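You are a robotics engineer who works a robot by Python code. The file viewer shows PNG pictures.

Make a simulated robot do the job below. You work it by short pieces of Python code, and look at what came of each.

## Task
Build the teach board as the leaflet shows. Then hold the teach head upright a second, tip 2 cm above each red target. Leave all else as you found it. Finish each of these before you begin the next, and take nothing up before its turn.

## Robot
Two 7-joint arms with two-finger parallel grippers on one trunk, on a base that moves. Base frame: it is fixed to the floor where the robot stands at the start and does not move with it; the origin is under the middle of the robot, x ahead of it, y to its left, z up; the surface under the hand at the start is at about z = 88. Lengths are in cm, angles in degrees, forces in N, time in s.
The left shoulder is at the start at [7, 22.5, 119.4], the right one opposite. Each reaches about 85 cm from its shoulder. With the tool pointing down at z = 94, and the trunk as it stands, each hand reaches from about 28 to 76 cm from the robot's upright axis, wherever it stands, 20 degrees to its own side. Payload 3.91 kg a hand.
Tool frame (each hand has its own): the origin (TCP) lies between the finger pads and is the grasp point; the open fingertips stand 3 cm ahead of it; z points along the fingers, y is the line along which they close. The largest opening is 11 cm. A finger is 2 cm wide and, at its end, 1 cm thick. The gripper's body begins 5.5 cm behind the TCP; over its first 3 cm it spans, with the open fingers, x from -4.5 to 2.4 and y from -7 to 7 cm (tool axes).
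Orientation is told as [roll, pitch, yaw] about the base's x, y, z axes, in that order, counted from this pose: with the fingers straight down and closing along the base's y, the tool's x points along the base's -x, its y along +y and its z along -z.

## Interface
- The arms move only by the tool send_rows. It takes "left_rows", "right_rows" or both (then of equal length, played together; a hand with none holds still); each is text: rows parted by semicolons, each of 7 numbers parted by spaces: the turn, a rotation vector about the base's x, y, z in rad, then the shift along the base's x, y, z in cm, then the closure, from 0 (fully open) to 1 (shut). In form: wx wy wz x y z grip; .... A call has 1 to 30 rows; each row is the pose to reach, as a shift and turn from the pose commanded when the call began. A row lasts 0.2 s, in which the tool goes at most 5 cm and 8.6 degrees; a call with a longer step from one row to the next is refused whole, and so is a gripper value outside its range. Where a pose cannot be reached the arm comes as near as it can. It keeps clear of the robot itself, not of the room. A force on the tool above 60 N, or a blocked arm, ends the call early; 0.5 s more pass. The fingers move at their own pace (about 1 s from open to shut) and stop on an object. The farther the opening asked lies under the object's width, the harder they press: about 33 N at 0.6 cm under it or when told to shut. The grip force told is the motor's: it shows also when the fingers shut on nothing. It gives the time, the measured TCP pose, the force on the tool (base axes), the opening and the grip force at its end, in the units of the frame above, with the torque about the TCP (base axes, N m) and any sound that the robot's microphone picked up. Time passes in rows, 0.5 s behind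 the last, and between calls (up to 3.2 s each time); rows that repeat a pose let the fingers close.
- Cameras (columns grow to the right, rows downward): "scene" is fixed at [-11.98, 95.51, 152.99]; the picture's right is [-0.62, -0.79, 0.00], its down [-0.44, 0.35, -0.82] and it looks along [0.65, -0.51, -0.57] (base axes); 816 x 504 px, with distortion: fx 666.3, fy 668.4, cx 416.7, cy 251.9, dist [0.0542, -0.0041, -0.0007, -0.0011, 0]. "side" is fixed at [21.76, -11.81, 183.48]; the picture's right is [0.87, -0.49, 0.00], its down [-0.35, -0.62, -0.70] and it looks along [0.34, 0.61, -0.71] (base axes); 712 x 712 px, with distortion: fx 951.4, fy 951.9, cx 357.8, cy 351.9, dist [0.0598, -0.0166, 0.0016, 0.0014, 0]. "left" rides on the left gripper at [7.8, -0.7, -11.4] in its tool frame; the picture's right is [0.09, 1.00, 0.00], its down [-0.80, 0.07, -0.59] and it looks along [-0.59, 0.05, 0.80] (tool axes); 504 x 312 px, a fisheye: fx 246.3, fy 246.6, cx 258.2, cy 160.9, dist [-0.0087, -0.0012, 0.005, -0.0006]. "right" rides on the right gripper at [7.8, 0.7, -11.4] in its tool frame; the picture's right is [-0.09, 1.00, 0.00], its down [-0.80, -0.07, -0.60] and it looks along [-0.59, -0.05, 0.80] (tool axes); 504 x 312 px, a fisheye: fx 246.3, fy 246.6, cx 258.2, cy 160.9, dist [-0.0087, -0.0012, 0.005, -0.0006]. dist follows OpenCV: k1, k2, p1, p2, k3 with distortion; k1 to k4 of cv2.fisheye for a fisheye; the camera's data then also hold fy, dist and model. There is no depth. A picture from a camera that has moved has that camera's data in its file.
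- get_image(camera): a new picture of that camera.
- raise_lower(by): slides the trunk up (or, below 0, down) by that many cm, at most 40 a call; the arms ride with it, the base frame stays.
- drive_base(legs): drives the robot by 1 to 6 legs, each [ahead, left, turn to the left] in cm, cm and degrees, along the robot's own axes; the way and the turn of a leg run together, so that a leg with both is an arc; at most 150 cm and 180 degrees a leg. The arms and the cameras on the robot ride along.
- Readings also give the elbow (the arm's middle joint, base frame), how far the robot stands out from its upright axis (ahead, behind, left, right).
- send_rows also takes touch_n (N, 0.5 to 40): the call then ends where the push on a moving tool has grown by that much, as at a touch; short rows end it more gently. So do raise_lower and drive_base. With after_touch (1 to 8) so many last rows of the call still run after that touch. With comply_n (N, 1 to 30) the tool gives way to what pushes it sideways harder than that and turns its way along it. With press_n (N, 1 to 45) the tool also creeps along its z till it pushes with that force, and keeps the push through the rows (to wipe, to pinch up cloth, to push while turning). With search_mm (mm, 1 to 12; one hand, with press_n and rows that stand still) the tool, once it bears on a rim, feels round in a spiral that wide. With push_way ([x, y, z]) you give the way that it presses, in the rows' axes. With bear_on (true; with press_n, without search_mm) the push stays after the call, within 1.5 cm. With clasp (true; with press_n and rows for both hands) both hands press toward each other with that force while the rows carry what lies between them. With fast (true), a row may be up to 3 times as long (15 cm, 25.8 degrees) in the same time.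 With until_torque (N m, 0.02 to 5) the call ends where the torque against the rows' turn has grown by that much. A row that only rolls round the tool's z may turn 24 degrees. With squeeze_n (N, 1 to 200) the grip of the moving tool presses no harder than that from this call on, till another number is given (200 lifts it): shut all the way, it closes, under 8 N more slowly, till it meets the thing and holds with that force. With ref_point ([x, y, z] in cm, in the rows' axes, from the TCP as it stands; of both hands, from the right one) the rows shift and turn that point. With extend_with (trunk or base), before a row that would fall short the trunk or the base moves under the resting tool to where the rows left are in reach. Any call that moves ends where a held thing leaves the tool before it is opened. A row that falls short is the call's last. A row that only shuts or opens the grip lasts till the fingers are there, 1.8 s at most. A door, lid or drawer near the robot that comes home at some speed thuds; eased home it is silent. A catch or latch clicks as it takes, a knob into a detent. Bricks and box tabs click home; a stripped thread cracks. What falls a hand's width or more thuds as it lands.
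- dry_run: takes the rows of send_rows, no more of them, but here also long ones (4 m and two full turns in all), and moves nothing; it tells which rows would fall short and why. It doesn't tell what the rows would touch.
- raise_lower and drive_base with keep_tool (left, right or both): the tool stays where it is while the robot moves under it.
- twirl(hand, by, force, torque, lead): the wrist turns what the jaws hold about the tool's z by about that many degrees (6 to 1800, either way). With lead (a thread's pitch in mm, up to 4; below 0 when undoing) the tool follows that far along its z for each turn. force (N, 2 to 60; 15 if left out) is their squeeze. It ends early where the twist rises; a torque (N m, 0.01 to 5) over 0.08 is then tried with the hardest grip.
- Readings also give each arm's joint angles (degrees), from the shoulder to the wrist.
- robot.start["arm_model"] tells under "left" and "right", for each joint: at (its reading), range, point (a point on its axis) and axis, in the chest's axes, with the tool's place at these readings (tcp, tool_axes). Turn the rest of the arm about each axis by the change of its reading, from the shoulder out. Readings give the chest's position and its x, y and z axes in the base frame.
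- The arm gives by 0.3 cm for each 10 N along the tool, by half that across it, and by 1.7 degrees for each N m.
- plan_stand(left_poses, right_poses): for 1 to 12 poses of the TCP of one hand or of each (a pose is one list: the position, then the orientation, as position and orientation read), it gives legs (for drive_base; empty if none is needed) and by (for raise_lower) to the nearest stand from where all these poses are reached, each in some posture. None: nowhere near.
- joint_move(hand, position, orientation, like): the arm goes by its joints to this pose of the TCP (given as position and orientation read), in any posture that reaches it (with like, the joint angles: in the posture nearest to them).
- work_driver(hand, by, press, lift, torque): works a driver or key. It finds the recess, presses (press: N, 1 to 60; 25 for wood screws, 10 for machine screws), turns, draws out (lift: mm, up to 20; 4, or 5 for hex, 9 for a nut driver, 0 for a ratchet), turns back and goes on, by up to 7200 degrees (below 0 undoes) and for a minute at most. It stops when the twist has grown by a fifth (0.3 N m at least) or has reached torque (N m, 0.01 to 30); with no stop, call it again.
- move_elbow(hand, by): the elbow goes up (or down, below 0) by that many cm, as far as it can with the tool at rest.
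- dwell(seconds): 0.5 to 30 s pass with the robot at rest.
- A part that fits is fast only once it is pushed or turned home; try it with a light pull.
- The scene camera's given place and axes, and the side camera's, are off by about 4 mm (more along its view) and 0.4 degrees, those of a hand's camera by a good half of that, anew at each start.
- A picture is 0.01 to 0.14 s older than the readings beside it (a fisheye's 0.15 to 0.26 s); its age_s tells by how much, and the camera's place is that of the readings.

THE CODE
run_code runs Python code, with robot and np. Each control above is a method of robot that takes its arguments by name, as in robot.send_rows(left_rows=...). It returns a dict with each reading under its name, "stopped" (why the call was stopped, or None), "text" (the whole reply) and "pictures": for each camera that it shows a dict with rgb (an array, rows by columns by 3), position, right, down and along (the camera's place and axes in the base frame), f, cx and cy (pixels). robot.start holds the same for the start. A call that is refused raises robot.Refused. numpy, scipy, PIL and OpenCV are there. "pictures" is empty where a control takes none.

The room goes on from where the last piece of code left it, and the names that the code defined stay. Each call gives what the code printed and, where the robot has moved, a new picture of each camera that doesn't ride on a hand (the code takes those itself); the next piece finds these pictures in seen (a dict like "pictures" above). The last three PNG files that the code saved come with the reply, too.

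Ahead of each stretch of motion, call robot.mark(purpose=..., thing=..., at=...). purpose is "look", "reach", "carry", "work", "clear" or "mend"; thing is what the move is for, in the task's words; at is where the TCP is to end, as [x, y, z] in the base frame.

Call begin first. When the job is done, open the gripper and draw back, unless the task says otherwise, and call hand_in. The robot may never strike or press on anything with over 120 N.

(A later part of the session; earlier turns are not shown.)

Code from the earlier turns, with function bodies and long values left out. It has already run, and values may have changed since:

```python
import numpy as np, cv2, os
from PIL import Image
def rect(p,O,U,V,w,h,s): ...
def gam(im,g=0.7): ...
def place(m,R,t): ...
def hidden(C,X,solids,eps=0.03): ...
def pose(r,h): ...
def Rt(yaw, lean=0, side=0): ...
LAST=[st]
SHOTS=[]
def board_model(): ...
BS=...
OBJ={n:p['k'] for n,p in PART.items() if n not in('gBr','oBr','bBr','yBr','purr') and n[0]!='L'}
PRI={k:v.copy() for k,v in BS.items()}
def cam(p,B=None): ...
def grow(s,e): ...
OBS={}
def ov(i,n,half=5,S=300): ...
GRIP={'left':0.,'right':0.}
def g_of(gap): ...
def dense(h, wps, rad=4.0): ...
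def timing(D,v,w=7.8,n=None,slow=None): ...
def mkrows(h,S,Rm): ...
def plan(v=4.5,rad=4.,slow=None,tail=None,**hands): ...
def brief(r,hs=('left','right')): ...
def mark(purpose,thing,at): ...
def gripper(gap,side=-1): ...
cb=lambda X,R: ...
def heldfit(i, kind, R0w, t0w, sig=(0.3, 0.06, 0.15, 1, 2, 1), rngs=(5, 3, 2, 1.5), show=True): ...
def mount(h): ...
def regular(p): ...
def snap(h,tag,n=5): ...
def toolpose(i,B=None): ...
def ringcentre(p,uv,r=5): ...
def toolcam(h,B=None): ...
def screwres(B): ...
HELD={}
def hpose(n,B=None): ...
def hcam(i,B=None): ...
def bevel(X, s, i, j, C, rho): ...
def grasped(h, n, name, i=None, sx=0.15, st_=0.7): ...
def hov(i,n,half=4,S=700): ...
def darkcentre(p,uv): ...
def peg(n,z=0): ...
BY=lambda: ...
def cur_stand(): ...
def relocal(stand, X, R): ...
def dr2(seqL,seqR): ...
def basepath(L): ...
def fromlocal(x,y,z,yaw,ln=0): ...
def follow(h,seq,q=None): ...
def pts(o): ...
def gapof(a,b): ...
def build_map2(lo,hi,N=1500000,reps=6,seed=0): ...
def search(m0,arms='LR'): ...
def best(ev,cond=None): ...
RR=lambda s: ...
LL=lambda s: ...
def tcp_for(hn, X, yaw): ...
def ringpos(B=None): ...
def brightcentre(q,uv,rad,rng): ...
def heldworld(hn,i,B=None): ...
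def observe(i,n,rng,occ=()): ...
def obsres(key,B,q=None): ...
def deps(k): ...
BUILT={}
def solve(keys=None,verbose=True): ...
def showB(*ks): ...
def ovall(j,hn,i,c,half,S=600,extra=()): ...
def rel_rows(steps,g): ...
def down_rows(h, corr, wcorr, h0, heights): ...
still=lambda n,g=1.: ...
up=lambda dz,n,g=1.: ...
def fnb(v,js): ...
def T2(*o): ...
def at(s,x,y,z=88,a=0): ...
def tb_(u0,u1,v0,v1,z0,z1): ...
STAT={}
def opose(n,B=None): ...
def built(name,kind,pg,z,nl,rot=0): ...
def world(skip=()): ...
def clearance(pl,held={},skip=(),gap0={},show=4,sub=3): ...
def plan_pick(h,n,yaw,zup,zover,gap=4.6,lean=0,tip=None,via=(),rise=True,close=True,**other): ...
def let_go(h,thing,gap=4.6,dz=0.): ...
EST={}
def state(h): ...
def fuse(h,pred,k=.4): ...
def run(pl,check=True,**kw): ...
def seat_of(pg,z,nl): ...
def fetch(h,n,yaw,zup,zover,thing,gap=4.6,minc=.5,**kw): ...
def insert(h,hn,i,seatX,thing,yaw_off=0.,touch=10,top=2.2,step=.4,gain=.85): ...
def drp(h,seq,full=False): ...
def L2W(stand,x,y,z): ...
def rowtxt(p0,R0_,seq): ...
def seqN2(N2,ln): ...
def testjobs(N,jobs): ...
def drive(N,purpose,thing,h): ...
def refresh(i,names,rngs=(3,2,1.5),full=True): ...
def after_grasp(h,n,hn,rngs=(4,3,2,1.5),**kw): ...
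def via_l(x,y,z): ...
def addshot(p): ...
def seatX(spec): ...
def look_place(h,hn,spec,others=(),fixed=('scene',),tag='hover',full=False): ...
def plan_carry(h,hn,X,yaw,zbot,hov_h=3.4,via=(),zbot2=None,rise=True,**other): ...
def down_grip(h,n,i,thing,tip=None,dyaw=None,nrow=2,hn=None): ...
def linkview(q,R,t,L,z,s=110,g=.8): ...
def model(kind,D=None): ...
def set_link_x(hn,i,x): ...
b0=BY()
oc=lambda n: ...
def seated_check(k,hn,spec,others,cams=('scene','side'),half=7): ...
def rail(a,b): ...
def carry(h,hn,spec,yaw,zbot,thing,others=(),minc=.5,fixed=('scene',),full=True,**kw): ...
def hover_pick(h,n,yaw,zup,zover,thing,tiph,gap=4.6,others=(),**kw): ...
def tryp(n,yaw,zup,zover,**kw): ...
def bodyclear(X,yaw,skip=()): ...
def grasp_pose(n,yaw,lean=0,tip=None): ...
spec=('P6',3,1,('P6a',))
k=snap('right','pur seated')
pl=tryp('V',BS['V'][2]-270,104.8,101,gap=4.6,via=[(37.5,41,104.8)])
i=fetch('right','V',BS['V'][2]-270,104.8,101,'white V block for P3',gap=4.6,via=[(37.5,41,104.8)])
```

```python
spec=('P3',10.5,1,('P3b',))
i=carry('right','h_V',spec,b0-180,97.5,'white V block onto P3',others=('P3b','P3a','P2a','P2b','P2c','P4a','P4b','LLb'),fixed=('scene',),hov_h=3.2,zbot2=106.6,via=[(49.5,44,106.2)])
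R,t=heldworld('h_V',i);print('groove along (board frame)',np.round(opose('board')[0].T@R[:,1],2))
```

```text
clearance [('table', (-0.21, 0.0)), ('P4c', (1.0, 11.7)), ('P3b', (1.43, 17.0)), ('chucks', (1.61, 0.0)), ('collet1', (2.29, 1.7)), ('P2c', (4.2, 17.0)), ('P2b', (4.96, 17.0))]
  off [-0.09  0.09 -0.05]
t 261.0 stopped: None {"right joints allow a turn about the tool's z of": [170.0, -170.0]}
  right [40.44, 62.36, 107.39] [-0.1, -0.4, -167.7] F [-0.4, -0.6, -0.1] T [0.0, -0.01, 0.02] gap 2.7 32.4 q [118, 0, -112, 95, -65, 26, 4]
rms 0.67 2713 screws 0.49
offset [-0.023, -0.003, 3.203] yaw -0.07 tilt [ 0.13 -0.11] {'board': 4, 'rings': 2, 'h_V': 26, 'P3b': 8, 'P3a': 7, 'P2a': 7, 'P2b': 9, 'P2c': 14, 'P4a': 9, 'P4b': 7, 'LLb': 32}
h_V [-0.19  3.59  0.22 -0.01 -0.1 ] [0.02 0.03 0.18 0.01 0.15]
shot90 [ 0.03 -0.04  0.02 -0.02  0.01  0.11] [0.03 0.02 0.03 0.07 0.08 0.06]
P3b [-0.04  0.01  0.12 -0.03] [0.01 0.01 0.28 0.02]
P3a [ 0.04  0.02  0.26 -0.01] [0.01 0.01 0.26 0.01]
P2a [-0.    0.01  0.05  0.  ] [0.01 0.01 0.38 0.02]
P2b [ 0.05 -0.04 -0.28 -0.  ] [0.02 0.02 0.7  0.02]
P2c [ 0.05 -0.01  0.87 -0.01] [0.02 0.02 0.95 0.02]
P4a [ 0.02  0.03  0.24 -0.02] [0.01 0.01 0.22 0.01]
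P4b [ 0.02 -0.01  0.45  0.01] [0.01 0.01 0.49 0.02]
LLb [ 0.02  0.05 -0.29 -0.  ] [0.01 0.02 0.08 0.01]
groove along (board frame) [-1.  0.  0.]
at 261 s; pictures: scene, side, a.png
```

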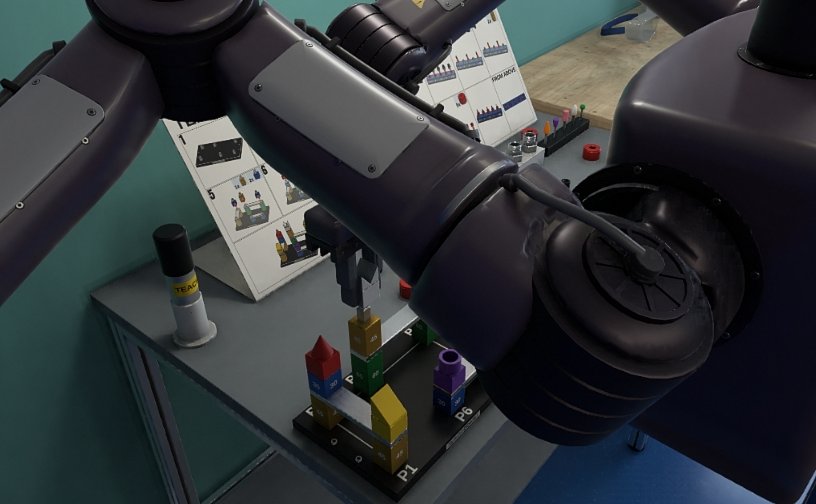

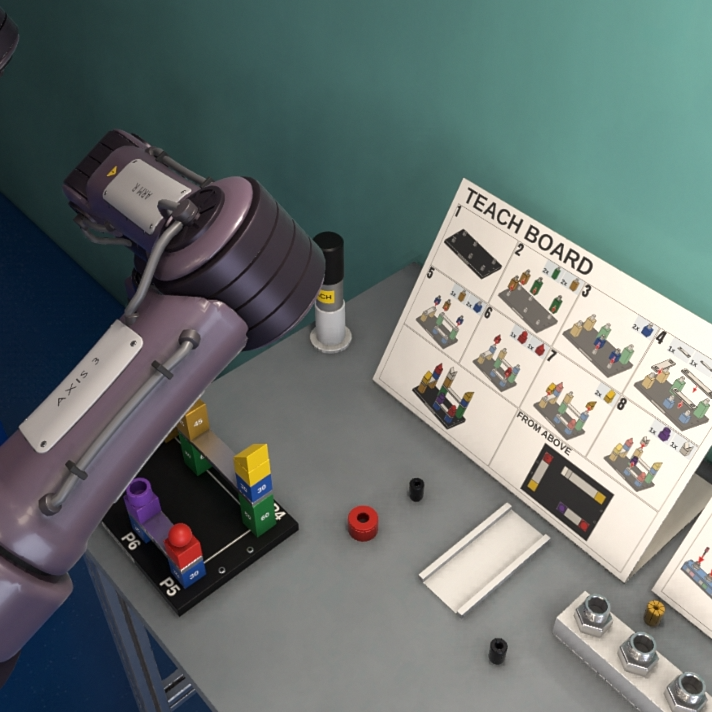

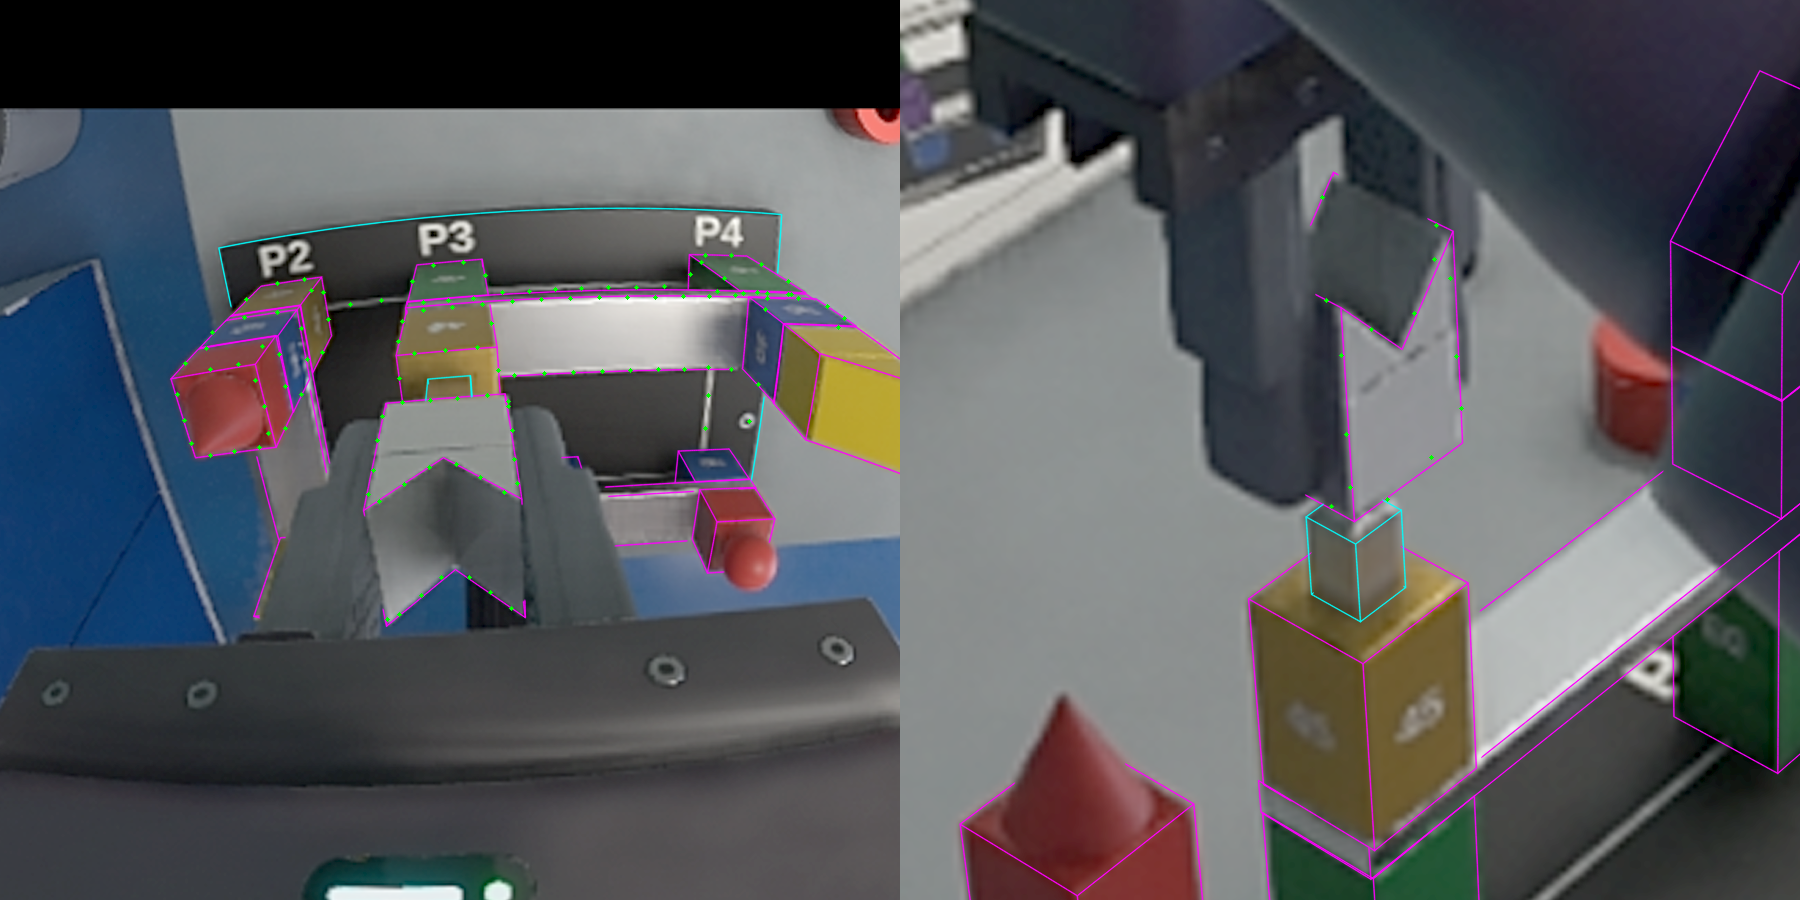

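```python
d=insert('right','h_V',i,seatX(spec),'white V block onto P3')
k=snap('right','V seated');seated_check(k,'h_V',spec,('P3b','P3a','P2a','P2b','P2c','P4a','P4b','LLb'),cams=('scene',),half=5)
```

```text
t 263.6 stopped in row 9 (right hand): F [-1.2, 0.8, 2.2] T [0.06, -0.03, 0.02] gap 2.7 {}
from seat [-0.01 -0.06  0.07]
offset [ 0.013 -0.038 -0.023] {'board': 11, 'rings': 2, 'P3b': 4, 'P3a': 10, 'P2a': 9, 'P2b': 14, 'P2c': 16, 'P4a': 10, 'P4b': 9, 'LLb': 36}
shot92 [-0.04  0.02 -0.06 -0.07  0.01  0.05] [0.01 0.01 0.02 0.07 0.06 0.04]
at 264 s; pictures: scene, side, a.png
```

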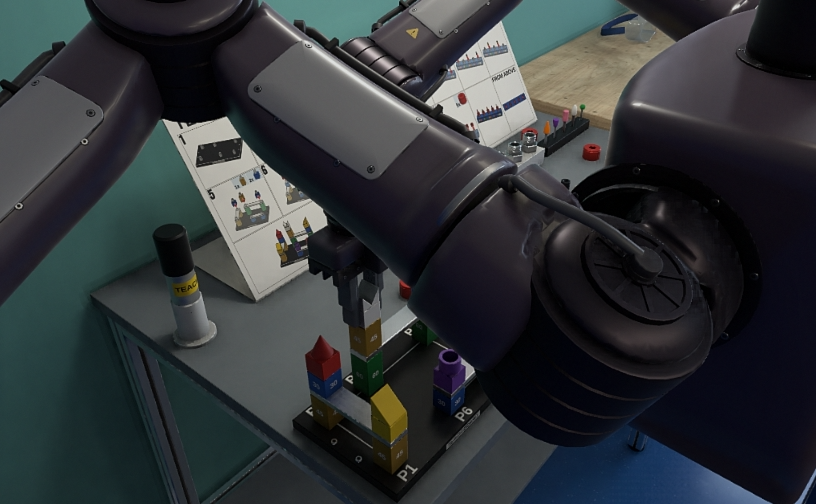

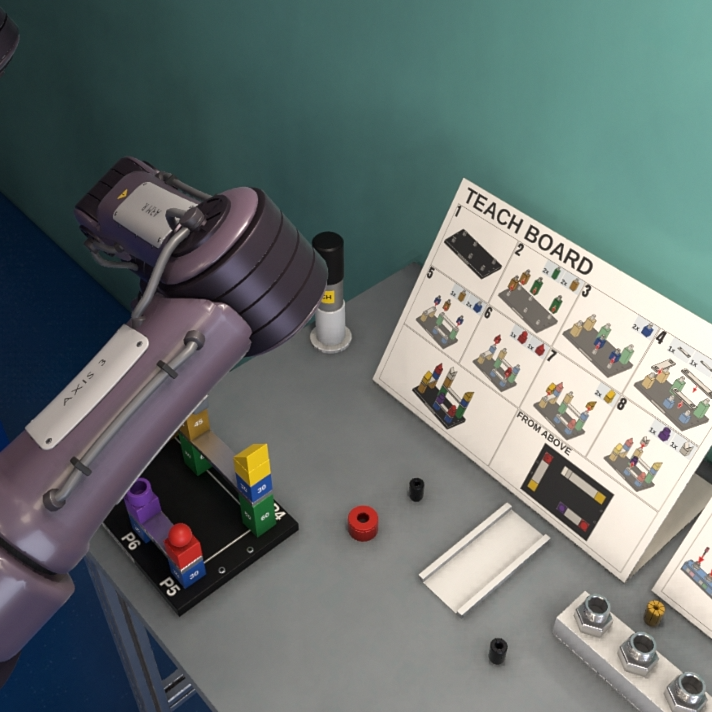

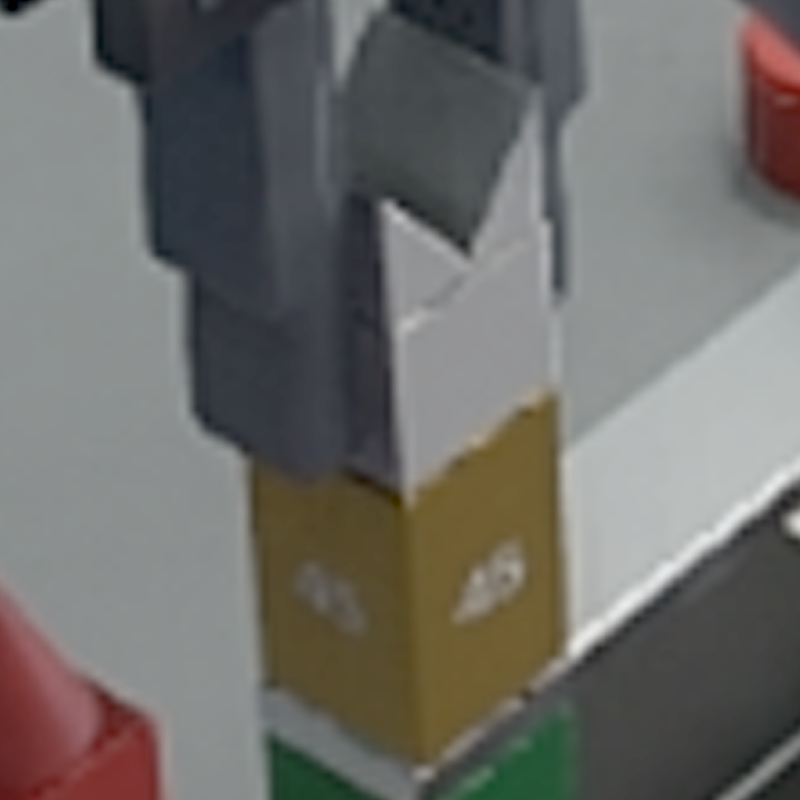

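```python
EST['right']=toolpose(k)[0]
built('P3c','V','P3',10.5,1,90); let_go('right','white V block on P3',4.6)
j=snap('side','leaflet final',12);q=cam(SHOTS[j])
# rectify the leaflet by its four corners in the side picture
src=np.float32([[464,180],[760,330],[624,581],[374,380]])
V_=STAT['leaflet']['V'];print(np.round(V_,1))
a=SHOTS[j]['rgb']
def crop(x0,y0,x1,y1,s):return np.array(Image.fromarray(a[y0:y1,x0:x1]).resize(((x1-x0)*s,(y1-y0)*s),Image.LANCZOS))
Image.fromarray(np.hstack([crop(402,352,482,436,10),crop(592,418,672,502,10)])).save('a.png')
Image.fromarray(np.hstack([crop(522,366,602,450,10),crop(515,436,622,541,8)])).save('b.png')
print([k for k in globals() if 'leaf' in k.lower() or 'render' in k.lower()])
```

```text
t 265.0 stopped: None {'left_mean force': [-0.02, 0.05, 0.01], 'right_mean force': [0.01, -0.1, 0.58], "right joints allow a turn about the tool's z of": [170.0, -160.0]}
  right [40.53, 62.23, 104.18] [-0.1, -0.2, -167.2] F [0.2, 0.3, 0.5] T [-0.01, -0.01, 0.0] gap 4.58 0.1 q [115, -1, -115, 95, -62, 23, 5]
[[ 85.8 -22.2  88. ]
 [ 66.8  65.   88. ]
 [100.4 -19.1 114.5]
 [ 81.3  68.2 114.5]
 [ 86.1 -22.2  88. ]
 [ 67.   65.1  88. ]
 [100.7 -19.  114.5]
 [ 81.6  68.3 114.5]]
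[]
at 265 s; pictures: scene, side, a.png, b.png
```

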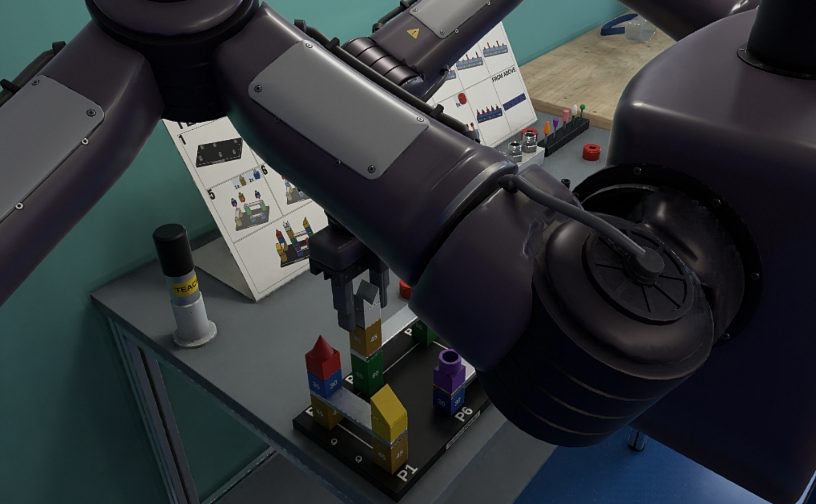

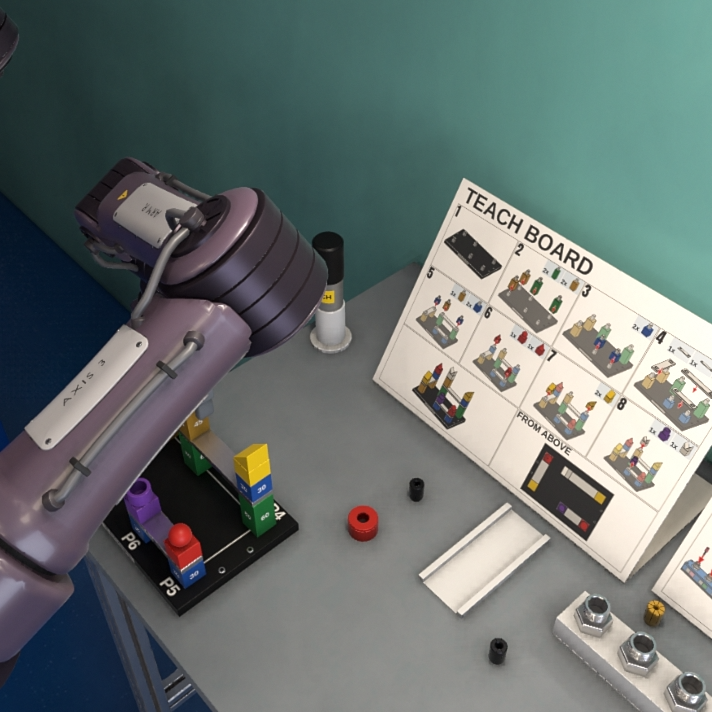

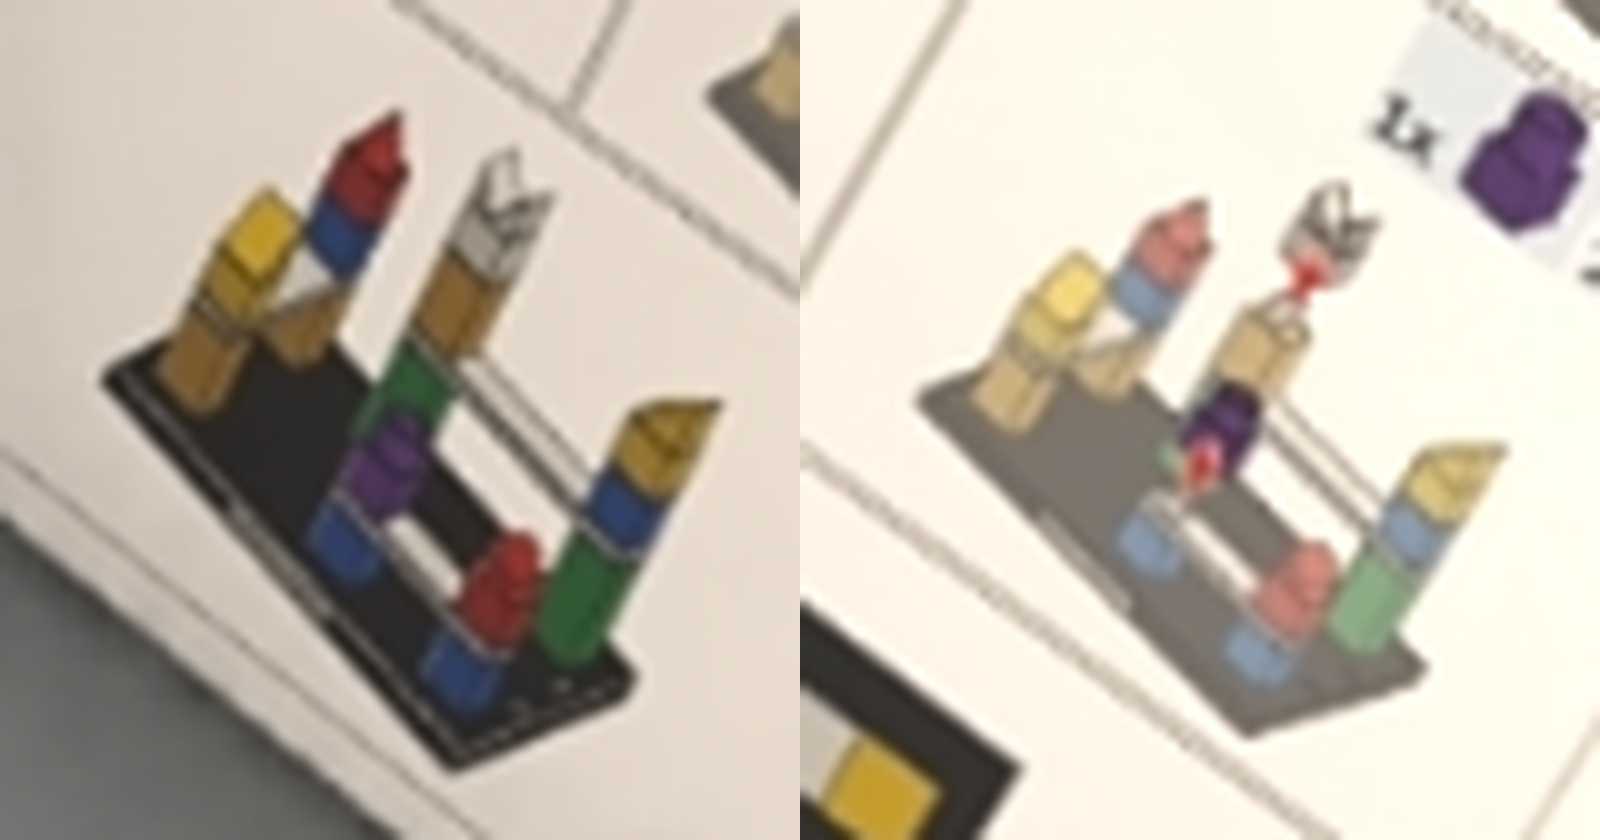

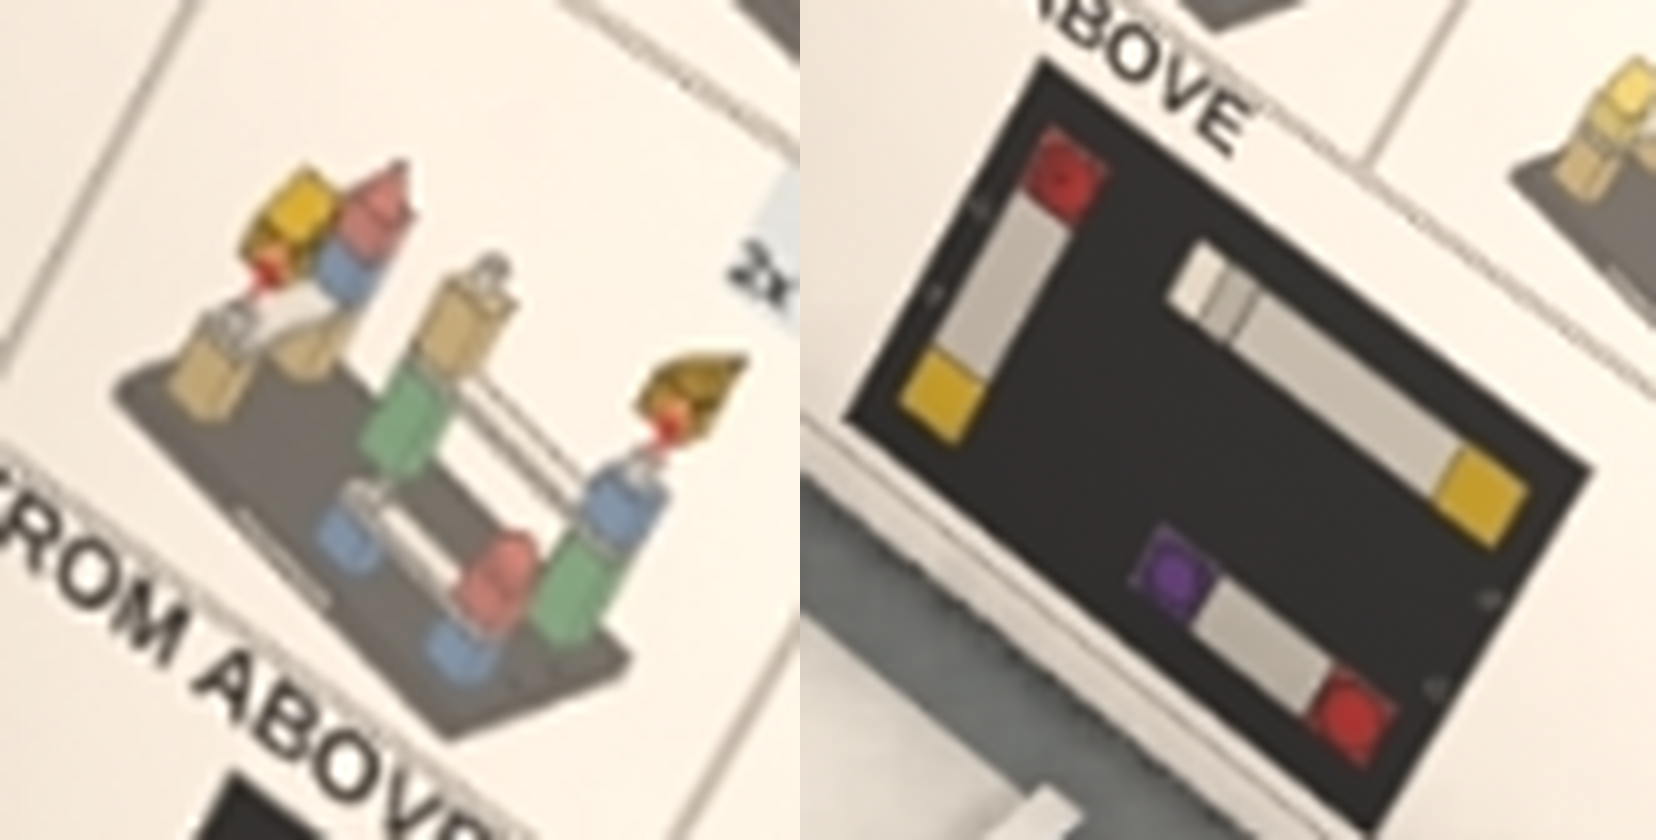

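```python
Rb,tb=opose('board');bm=board_model()[0]['V'];print(np.round(bm,2))
u0,u1,v0,v1=bm[:,0].min(),bm[:,0].max(),bm[:,1].min(),bm[:,1].max()
P3d=np.array([[u0,v1,0],[u0,v0,0],[u1,v0,0],[10,0,13.7],[-1.4,-20.4,0],[-1.4,-1.4,0],[8.6,-20.4,0]]);P2d=np.array([[108,372],[458,750],[632,668],[399,110],[470,712],[204,415],[575,664]])
A=np.linalg.lstsq(np.c_[P3d,np.ones(len(P3d))],P2d,rcond=None)[0];print(np.round(np.c_[P3d,np.ones(len(P3d))]@A-P2d))
im=crop(402,352,482,436,10).copy();n=np.cross(A[:3,0],A[:3,1]);n*=np.sign(n[2]);n/=np.linalg.norm(n);C=n*1e4
sol=[s for m in BUILT for s in place(model(OBJ[m]),Rb.T@opose(m)[0],Rb.T@(opose(m)[1]-tb))]
for s in sol:
    for a_,b_ in s['E']:
        P=s['V'][a_]+np.linspace(0,1,15)[:,None]*(s['V'][b_]-s['V'][a_]);vis=~hidden(C,P,sol);uv=np.c_[P,np.ones(len(P))]@A
        for k_ in range(14):
            if vis[k_] and vis[k_+1]:cv2.line(im,tuple(np.round(uv[k_]).astype(int).tolist()),tuple(np.round(uv[k_+1]).astype(int).tolist()),(0,255,255),1,cv2.LINE_AA)
Image.fromarray(np.hstack([im,crop(402,352,482,436,10)])).save('a.png')
print({k:v for k,v in LAST[0].items() if k not in('text','pictures')})
```

```text
[[ -3.5 -22.   -1.2]
 [ 13.5 -22.   -1.2]
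 [ 13.5   3.   -1.2]
 [ -3.5   3.   -1.2]
 [ -3.5 -22.    0. ]
 [ 13.5 -22.    0. ]
 [ 13.5   3.    0. ]
 [ -3.5   3.    0. ]]
[[ 6. -7.]
 [ 7. -2.]
 [ 7. -2.]
 [ 0.  0.]
 [-6.  1.]
 [-6.  8.]
 [-8.  1.]]
{'stopped': None, 't': 265.0, 'left_position': [21.96, 106.53, 104.06], 'left_orientation': [0.3, -0.6, 165.3], 'left_force': [0.2, -0.3, 0.3], 'left_mean force': [-0.02, 0.05, 0.01], 'left_torque': [0.03, -0.03, -0.01], 'left_finger_gap': 4.55, 'left_gripper_force': 0.0, 'left_joint angles': [114.2, 3.4, 106.8, 108.2, 64.9, 17.7, -47.7], 'left_elbow': [29.22, 80.03, 141.05], 'right_position': [40.53, 62.23, 104.18], 'right_orientation': [-0.1, -0.2, -167.2], 'right_force': [0.2, 0.3, 0.5], 'right_mean force': [0.01, -0.1, 0.58], 'right_torque': [-0.01, -0.01, 0.0], 'right_finger_gap': 4.58, 'right_gripper_force': 0.1, 'right_joint angles': [115.4, -1.0, -114.9, 95.2, -62.2, 23.0, 4.6], 'right_elbow': [38.14, 34.82, 141.66], "right joints allow a turn about the tool's z of": [170.0, -160.0], 'trunk travel left (down, up)': [-79.1, 14.9], 'robot x, y, heading': [0.47, 48.12, 11.0], 'stands out': [52.3, 26.5, 59.5, 28.5], 'chest position': [0.98, 48.18, 129.45], 'chest axes': [[0.9814, 0.1921, -0.0041], [-0.1921, 0.9814, -0.0019], [0.0036, 0.0027, 1.0]]}
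at 265 s; pictures: a.png
```

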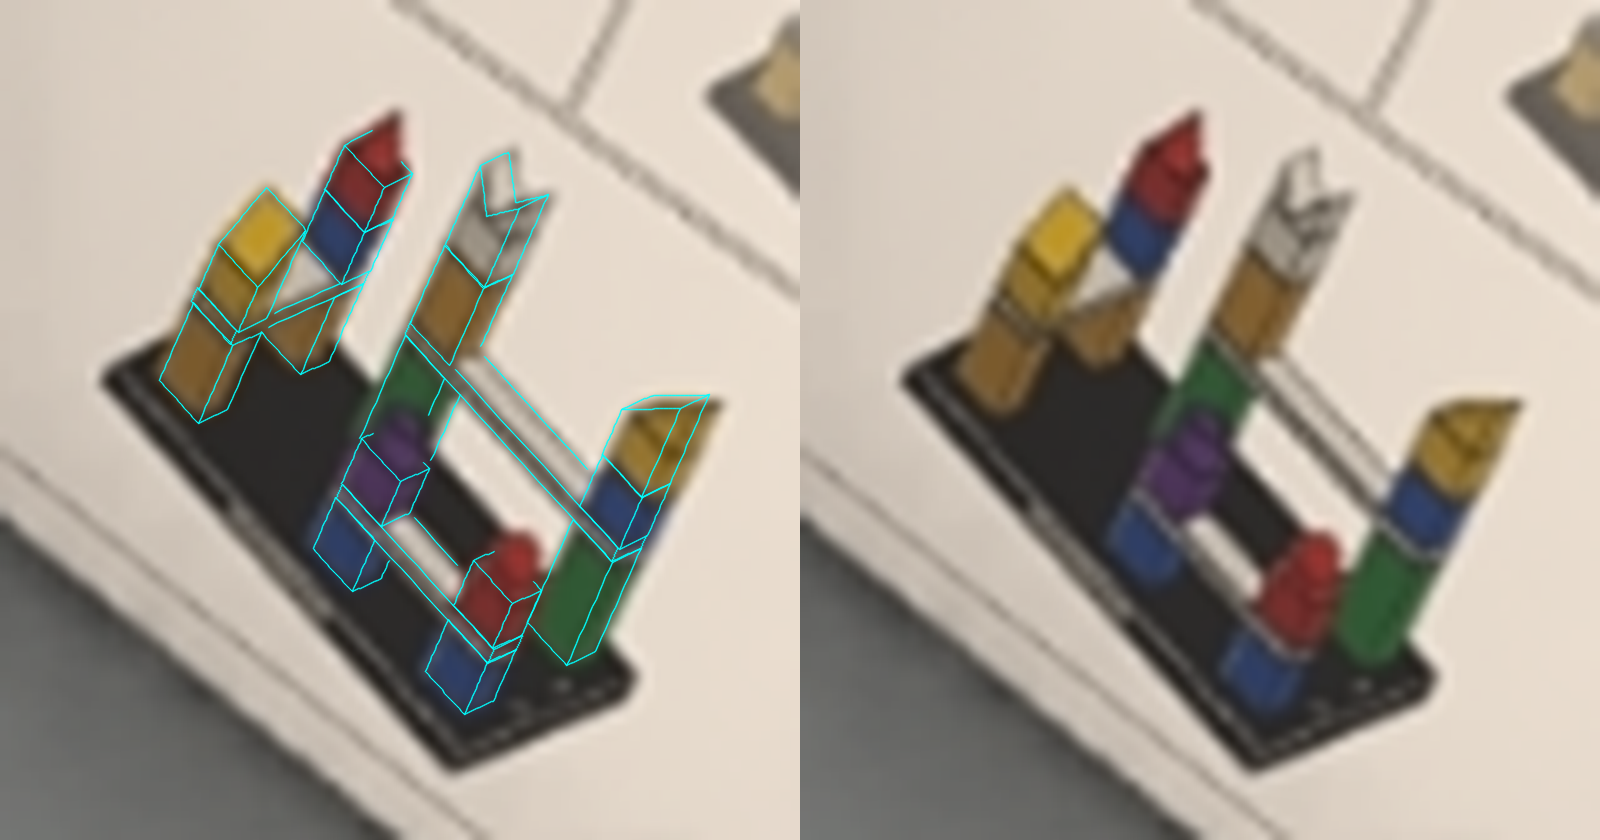

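```python
js=snap('scene','head',12);qs=cam(SHOTS[js])
jd=max(k_ for k_,p in enumerate(SHOTS) if p.get('tag','')=='links') if 'tag' in SHOTS[-1] else 36
print(jd,list(SHOTS[jd].keys()));qd=cam(SHOTS[jd])
for n in('head','holder'):V_=STAT[n]['V'];print(n,np.round(V_.mean(0),2),np.round(V_.min(0),2),np.round(V_.max(0),2))
HX=STAT['head']['V'].mean(0)[:2]
def vview(q,xy,z0,z1,w=5,s=48,g=.7,grid=True):
    # view of the upright plane through xy that faces the camera
    d=np.r_[xy,0]-np.r_[q['position'][:2],0];d/=np.linalg.norm(d);rt=np.cross(d,[0,0,1.])
    im=gam(rect(q,np.r_[xy,z1]-rt*w,rt,np.array([0,0,-1.]),2*w,z1-z0,s),g).copy()
    if grid:
        for z in np.arange(np.ceil(z0),z1):
            r=int(round((z1-z)*s));cv2.line(im,(0,r),(14,r),(255,255,0),1);cv2.line(im,(int(w*s)-5,r),(int(w*s)+5,r),(255,0,255),1);cv2.putText(im,'%g'%z,(16,r+4),0,.4,(255,255,0),1)
        for x in np.arange(-w,w+.1):cv2.line(im,(int((x+w)*s),0),(int((x+w)*s),10),(255,255,0),1)
    return im
Image.fromarray(np.hstack([vview(qs,HX,85,109),vview(qd,HX,85,109)])).save('a.png')
```

```text
36 ['position', 'right', 'down', 'along', 'f', 'cx', 'cy', 'fy', 'dist', 'model', 'age_s', 'rgb', 'tag', 'cam', 'stand', '_f', 'id']
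head [65.68 75.22 96.85] [63.68 73.22 88.  ] [ 67.68  77.22 105.7 ]
holder [65.73 75.02 88.4 ] [62.63 71.92 88.  ] [68.83 78.12 88.8 ]
at 265 s; pictures: a.png
```

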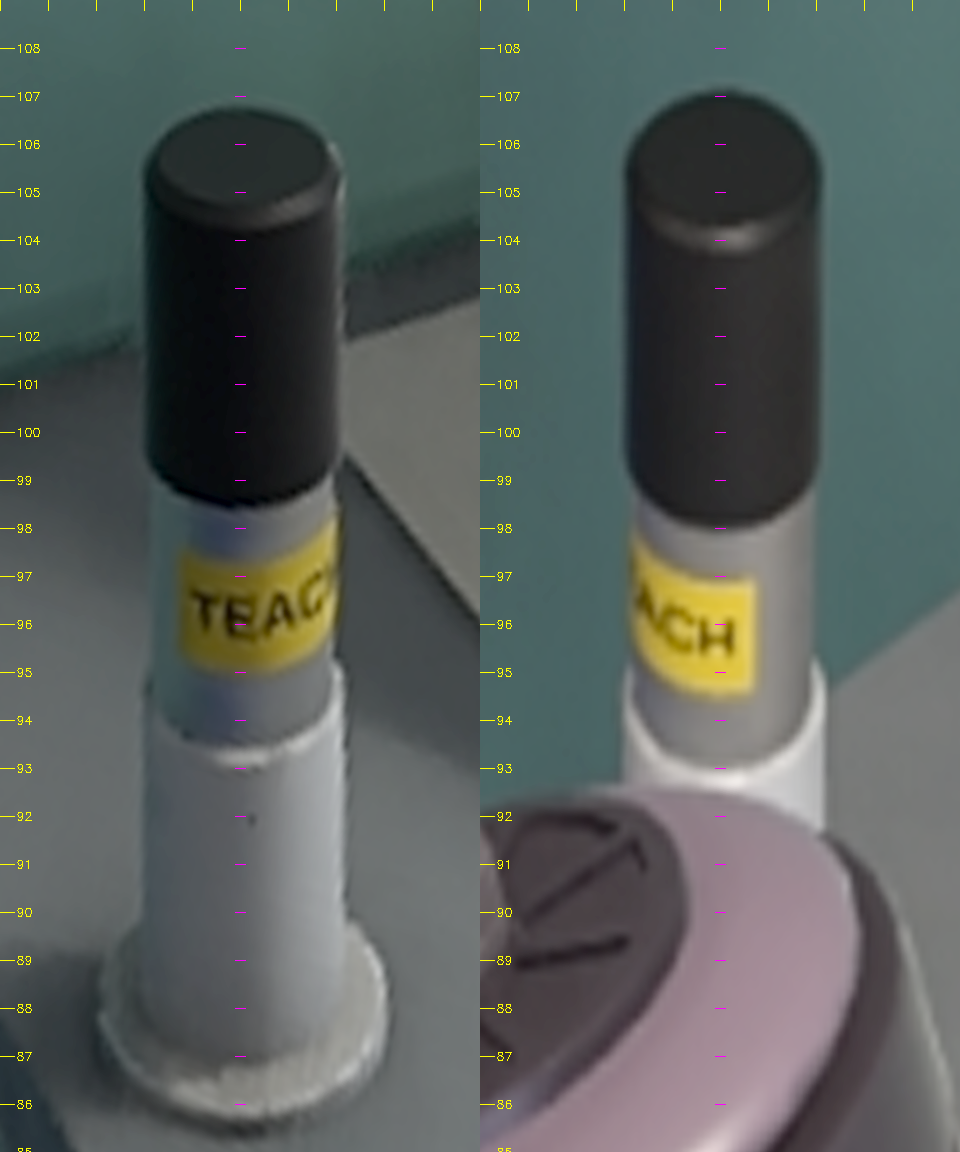

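```python
def rtdir(q,xy):
    d=np.r_[xy,0]-np.r_[q['position'][:2],0];d/=np.linalg.norm(d);return np.cross(d,[0,0,1.])[:2]
HX=HX+np.linalg.solve(np.array([rtdir(qs,HX),rtdir(qd,HX)]),[.07,.07]);print(HX)
CONE=opose('P2c')[1]+[0,0,5.4];BALL=opose('P5b')[1]+[0,0,5.0];print(CONE,BALL)
def dseq(h,seq):
    p0,Rr=pose(LAST[0],h);return robot.dry_run(**{h+'_rows':rowtxt(p0,Rr,[(np.array(X,float),R,GRIP[h]) for X,R in seq])})['text']
s,_=state('right');G=np.r_[HX,103.0];L=14.6
for lean in(0,-15,-30,-45,-60,-75,-90):
    for yaw in(-140,-120):
        R=Rt(yaw,lean)
        seq=[(np.r_[s[:2],111],Rt(s[3],0)),(G-8*R[:,2]+[0,0,2],R),(G,R),(G+[0,0,9],R),(G+[0,0,15],R),(CONE+[0,0,L+4],R),(CONE+[0,0,L+2],R),(CONE+[0,0,L+5],R),(BALL+[0,0,L+9],R),(BALL+[0,0,L+2],R)]
        print(lean,yaw,dseq('right',seq).replace('\n',' ')[:230])
```

```text
[65.7206194  75.13728751]
[ 38.88488089  69.07670082 103.00383679] [33.15775473 48.39901252 98.10464375]
0 -140 right hand would fall short: row 2, 3, 4, 5, 6 (row 2: the arm would meet the robot's body; short by 15.7 cm and 16.0 degrees; another posture of the arm reaches the last pose; with extend_with the robot looks for a place from whi
0 -120 right hand would fall short: row 2, 3, 4, 5, 6 (row 2: the arm would meet the robot's body; short by 15.9 cm and 27.0 degrees; another posture of the arm reaches the last pose; with extend_with the robot looks for a place from whi
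-15 -140 right hand would fall short: row 2, 3, 4, 5, 6 (row 2: the arm would meet the robot's body; short by 8.2 cm and 9.0 degrees; another posture of the arm reaches the last pose; with extend_with the robot looks for a place from which
-15 -120 right hand would fall short: row 2, 3, 4, 5, 6 (row 2: the arm would meet the robot's body; short by 6.4 cm and 12.0 degrees; another posture of the arm reaches the last pose; with extend_with the robot looks for a place from whic
-30 -140 right hand would fall short: row 3, 4, 5, 9, 10 (row 3: the arm would meet the robot's body; short by 0.9 cm and 0.0 degrees; the last pose is in reach with the trunk moved by -10.0 cm; with extend_with the robot looks for a place
-30 -120 right hand would fall short: row 9, 10 (row 9: joint 4, 5 at its end (1 is at the shoulder); short by 1.0 cm and 0.0 degrees; the last pose is in reach with the trunk moved by -10.0 cm; with extend_with the robot looks for a place
-45 -140 right hand would fall short: row 9, 10 (row 9: joint 4, 5 at its end (1 is at the shoulder); short by 6.4 cm and 0.0 degrees; the last pose is in reach with the trunk moved by -20.0 cm; with extend_with the robot looks for a place
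-45 -120 right hand would fall short: row 9, 10 (row 9: joint 4 at its end (1 is at the shoulder); short by 7.3 cm and 0.0 degrees; the last pose is in reach with the trunk moved by -20.0 cm; with extend_with the robot looks for a place fr
-60 -140 right hand would fall short: row 9, 10 (row 9: the arm would meet the robot's body; short by 14.5 cm and 0.0 degrees; the last pose is in reach with the trunk moved by -25.0 cm; with extend_with the robot looks for a place from wh
-60 -120 right hand would fall short: row 9, 10 (row 9: joint 4 at its end (1 is at the shoulder); short by 11.6 cm and 0.0 degrees; the last pose is in reach with the trunk moved by -25.0 cm; with extend_with the robot looks for a place f
-75 -140 right hand would fall short: row 9, 10 (row 9: joint 4, 5 at its end (1 is at the shoulder); short by 11.9 cm and 0.0 degrees; the last pose is in reach with the trunk moved by -30.0 cm; with extend_with the robot looks for a plac
-75 -120 right hand would fall short: row 9, 10 (row 9: joint 4 at its end (1 is at the shoulder); short by 14.4 cm and 0.0 degrees; the last pose is in reach with the trunk moved by -30.0 cm; with extend_with the robot looks for a place f
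-90 -140 right hand would fall short: row 9, 10 (row 9: joint 4 at its end (1 is at the shoulder); short by 12.6 cm and 0.0 degrees; the last pose is in reach with the trunk moved by 10.0 cm; with extend_with the robot looks for a place fr
-90 -120 right hand would fall short: row 9, 10 (row 9: joint 3, 4 at its end (1 is at the shoulder); short by 12.8 cm and 0.0 degrees; the last pose is in reach with the trunk moved by 10.0 cm; with extend_with the robot looks for a place
at 265 s; pictures: scene, side
```

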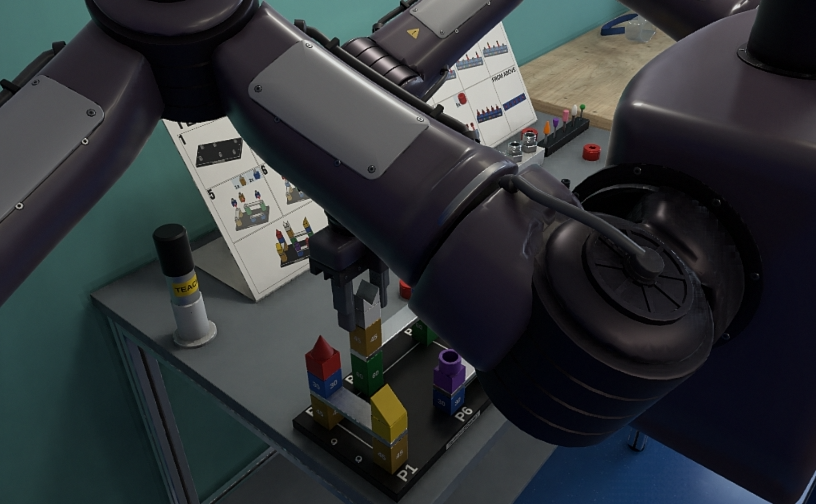

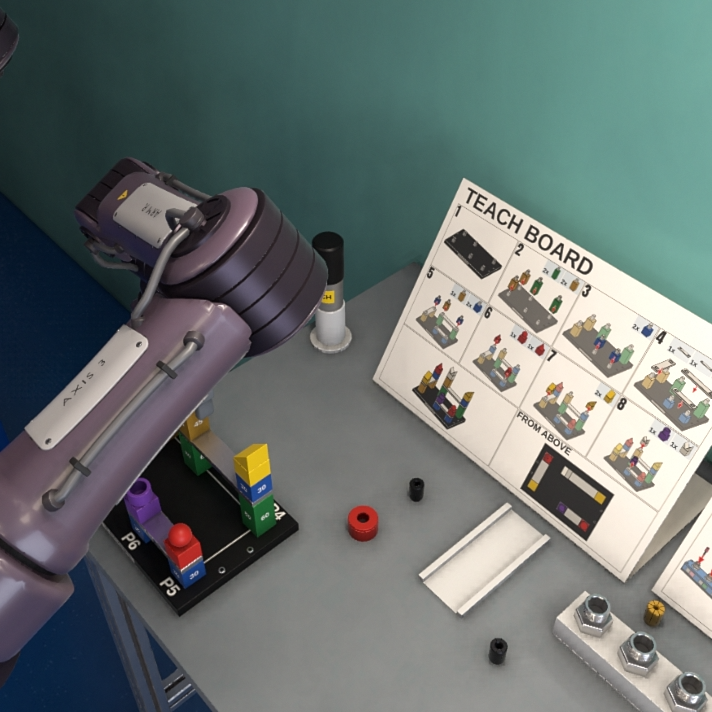

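```python
def short(t):return 'ok' if 'fall short' not in t else t.replace('right hand would fall short: ','').replace(' (1 is at the shoulder)','').split('; the last')[0].split('; another')[0][:95]
for lean in(-33,-37,-41,-45):
  for yg in(-130,-115):
    for yc,yb in((-120,-110),(-110,-90),(-100,-75),(-95,-60),(-140,-180),(-160,-200)):
        R=Rt(yg,lean);Rc=Rt(yc,lean);Rl=Rt(yb,lean)
        seq=[(np.r_[s[:2],111],Rt(s[3],0)),(G-8*R[:,2]+[0,0,2],R),(G,R),(G+[0,0,9],R),(G+[0,0,13],R),(CONE+[0,0,L+4],Rc),(CONE+[0,0,L+2],Rc),(CONE+[0,0,L+4],Rc),(BALL+[0,0,L+7],Rl),(BALL+[0,0,L+2],Rl),(BALL+[0,0,L+8],Rl),(G+[0,0,17],R),(G,R)]
        print(lean,yg,yc,yb,short(dseq('right',seq)))
```

```text
-33 -130 -120 -110 row 9, 10, 11 (row 9: joint 4, 5 at its end; short by 2.0 cm and 1.0 degrees
-33 -130 -110 -90 ok
-33 -130 -100 -75 ok
-33 -130 -95 -60 ok
-33 -130 -140 -180 row 9, 10, 11 (row 9: the arm would meet the robot's body; short by 6.5 cm and 12.0 degrees
-33 -130 -160 -200 row 9, 10, 11 (row 9: the arm would meet the robot's body; short by 6.3 cm and 12.0 degrees
-33 -115 -120 -110 row 9, 10, 11 (row 9: joint 4, 5 at its end; short by 2.1 cm and 1.0 degrees
-33 -115 -110 -90 row 12 (row 12: the arm would meet the robot's body; short by 0.5 cm and 0.0 degrees
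-33 -115 -100 -75 ok
-33 -115 -95 -60 ok
-33 -115 -140 -180 row 9, 10, 11 (row 9: the arm would meet the robot's body; short by 6.4 cm and 12.0 degrees
-33 -115 -160 -200 row 9, 10, 11 (row 9: the arm would meet the robot's body; short by 6.4 cm and 12.0 degrees
-37 -130 -120 -110 row 9, 10, 11 (row 9: joint 4, 5 at its end; short by 3.2 cm and 1.0 degrees
-37 -130 -110 -90 row 11 (row 11: joint 4, 5 at its end; short by 6.0 cm and 0.0 degrees
-37 -130 -100 -75 ok
-37 -130 -95 -60 ok
-37 -130 -140 -180 row 9, 10, 11, 12 (row 9: the arm would meet the robot's body; short by 8.7 cm and 16.0 degrees
-37 -130 -160 -200 row 9, 10, 11, 12 (row 9: the arm would meet the robot's body; short by 9.7 cm and 18.0 degrees
-37 -115 -120 -110 row 9, 10, 11 (row 9: joint 4, 5 at its end; short by 3.4 cm and 1.0 degrees
-37 -115 -110 -90 row 10 (row 10: joint 4, 5 at its end; short by 1.1 cm and 0.0 degrees
-37 -115 -100 -75 ok
-37 -115 -95 -60 ok
-37 -115 -140 -180 row 9, 10, 11 (row 9: the arm would meet the robot's body; short by 8.4 cm and 16.0 degrees
-37 -115 -160 -200 row 9, 10, 11, 12 (row 9: the arm would meet the robot's body; short by 10.7 cm and 20.0 degree
-41 -130 -120 -110 row 9, 10, 11 (row 9: joint 4 at its end; short by 6.0 cm and 3.0 degrees
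-41 -130 -110 -90 row 9, 10, 11 (row 9: joint 4 at its end; short by 1.8 cm and 2.0 degrees
-41 -130 -100 -75 ok
-41 -130 -95 -60 ok
-41 -130 -140 -180 row 9, 10, 11, 12 (row 9: the arm would meet the robot's body; short by 10.8 cm and 20.0 degree
-41 -130 -160 -200 row 9, 10, 11, 12 (row 9: the arm would meet the robot's body; short by 13.9 cm and 27.0 degree
-41 -115 -120 -110 row 9, 10, 11 (row 9: joint 4 at its end; short by 5.9 cm and 3.0 degrees
-41 -115 -110 -90 row 9, 10, 11 (row 9: joint 4 at its end; short by 1.9 cm and 2.0 degrees
-41 -115 -100 -75 ok
-41 -115 -95 -60 ok
-41 -115 -140 -180 row 9, 10, 11, 12 (row 9: the arm would meet the robot's body; short by 10.8 cm and 20.0 degree
-41 -115 -160 -200 row 9, 10, 11, 12 (row 9: the arm would meet the robot's body; short by 12.9 cm and 24.0 degree
-45 -130 -120 -110 row 9, 10, 11 (row 9: joint 4 at its end; short by 7.3 cm and 3.0 degrees
-45 -130 -110 -90 row 9, 10, 11 (row 9: joint 4 at its end; short by 2.9 cm and 3.0 degrees
-45 -130 -100 -75 ok
-45 -130 -95 -60 ok
-45 -130 -140 -180 row 9, 10, 11, 12 (row 9: the arm would meet the robot's body; short by 12.9 cm and 24.0 degree
-45 -130 -160 -200 row 9, 10, 11, 12 (row 9: the arm would meet the robot's body; short by 16.0 cm and 31.0 degree
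-45 -115 -120 -110 row 9, 10, 11 (row 9: joint 4 at its end; short by 7.2 cm and 3.0 degrees
-45 -115 -110 -90 row 9, 10, 11 (row 9: joint 4 at its end; short by 3.0 cm and 3.0 degrees
-45 -115 -100 -75 ok
-45 -115 -95 -60 ok
-45 -115 -140 -180 row 9, 10, 11, 12 (row 9: the arm would meet the robot's body; short by 13.0 cm and 24.0 degree
-45 -115 -160 -200 row 9, 10, 11, 12 (row 9: the arm would meet the robot's body; short by 16.1 cm and 31.0 degree
at 265 s; pictures: scene, side
```

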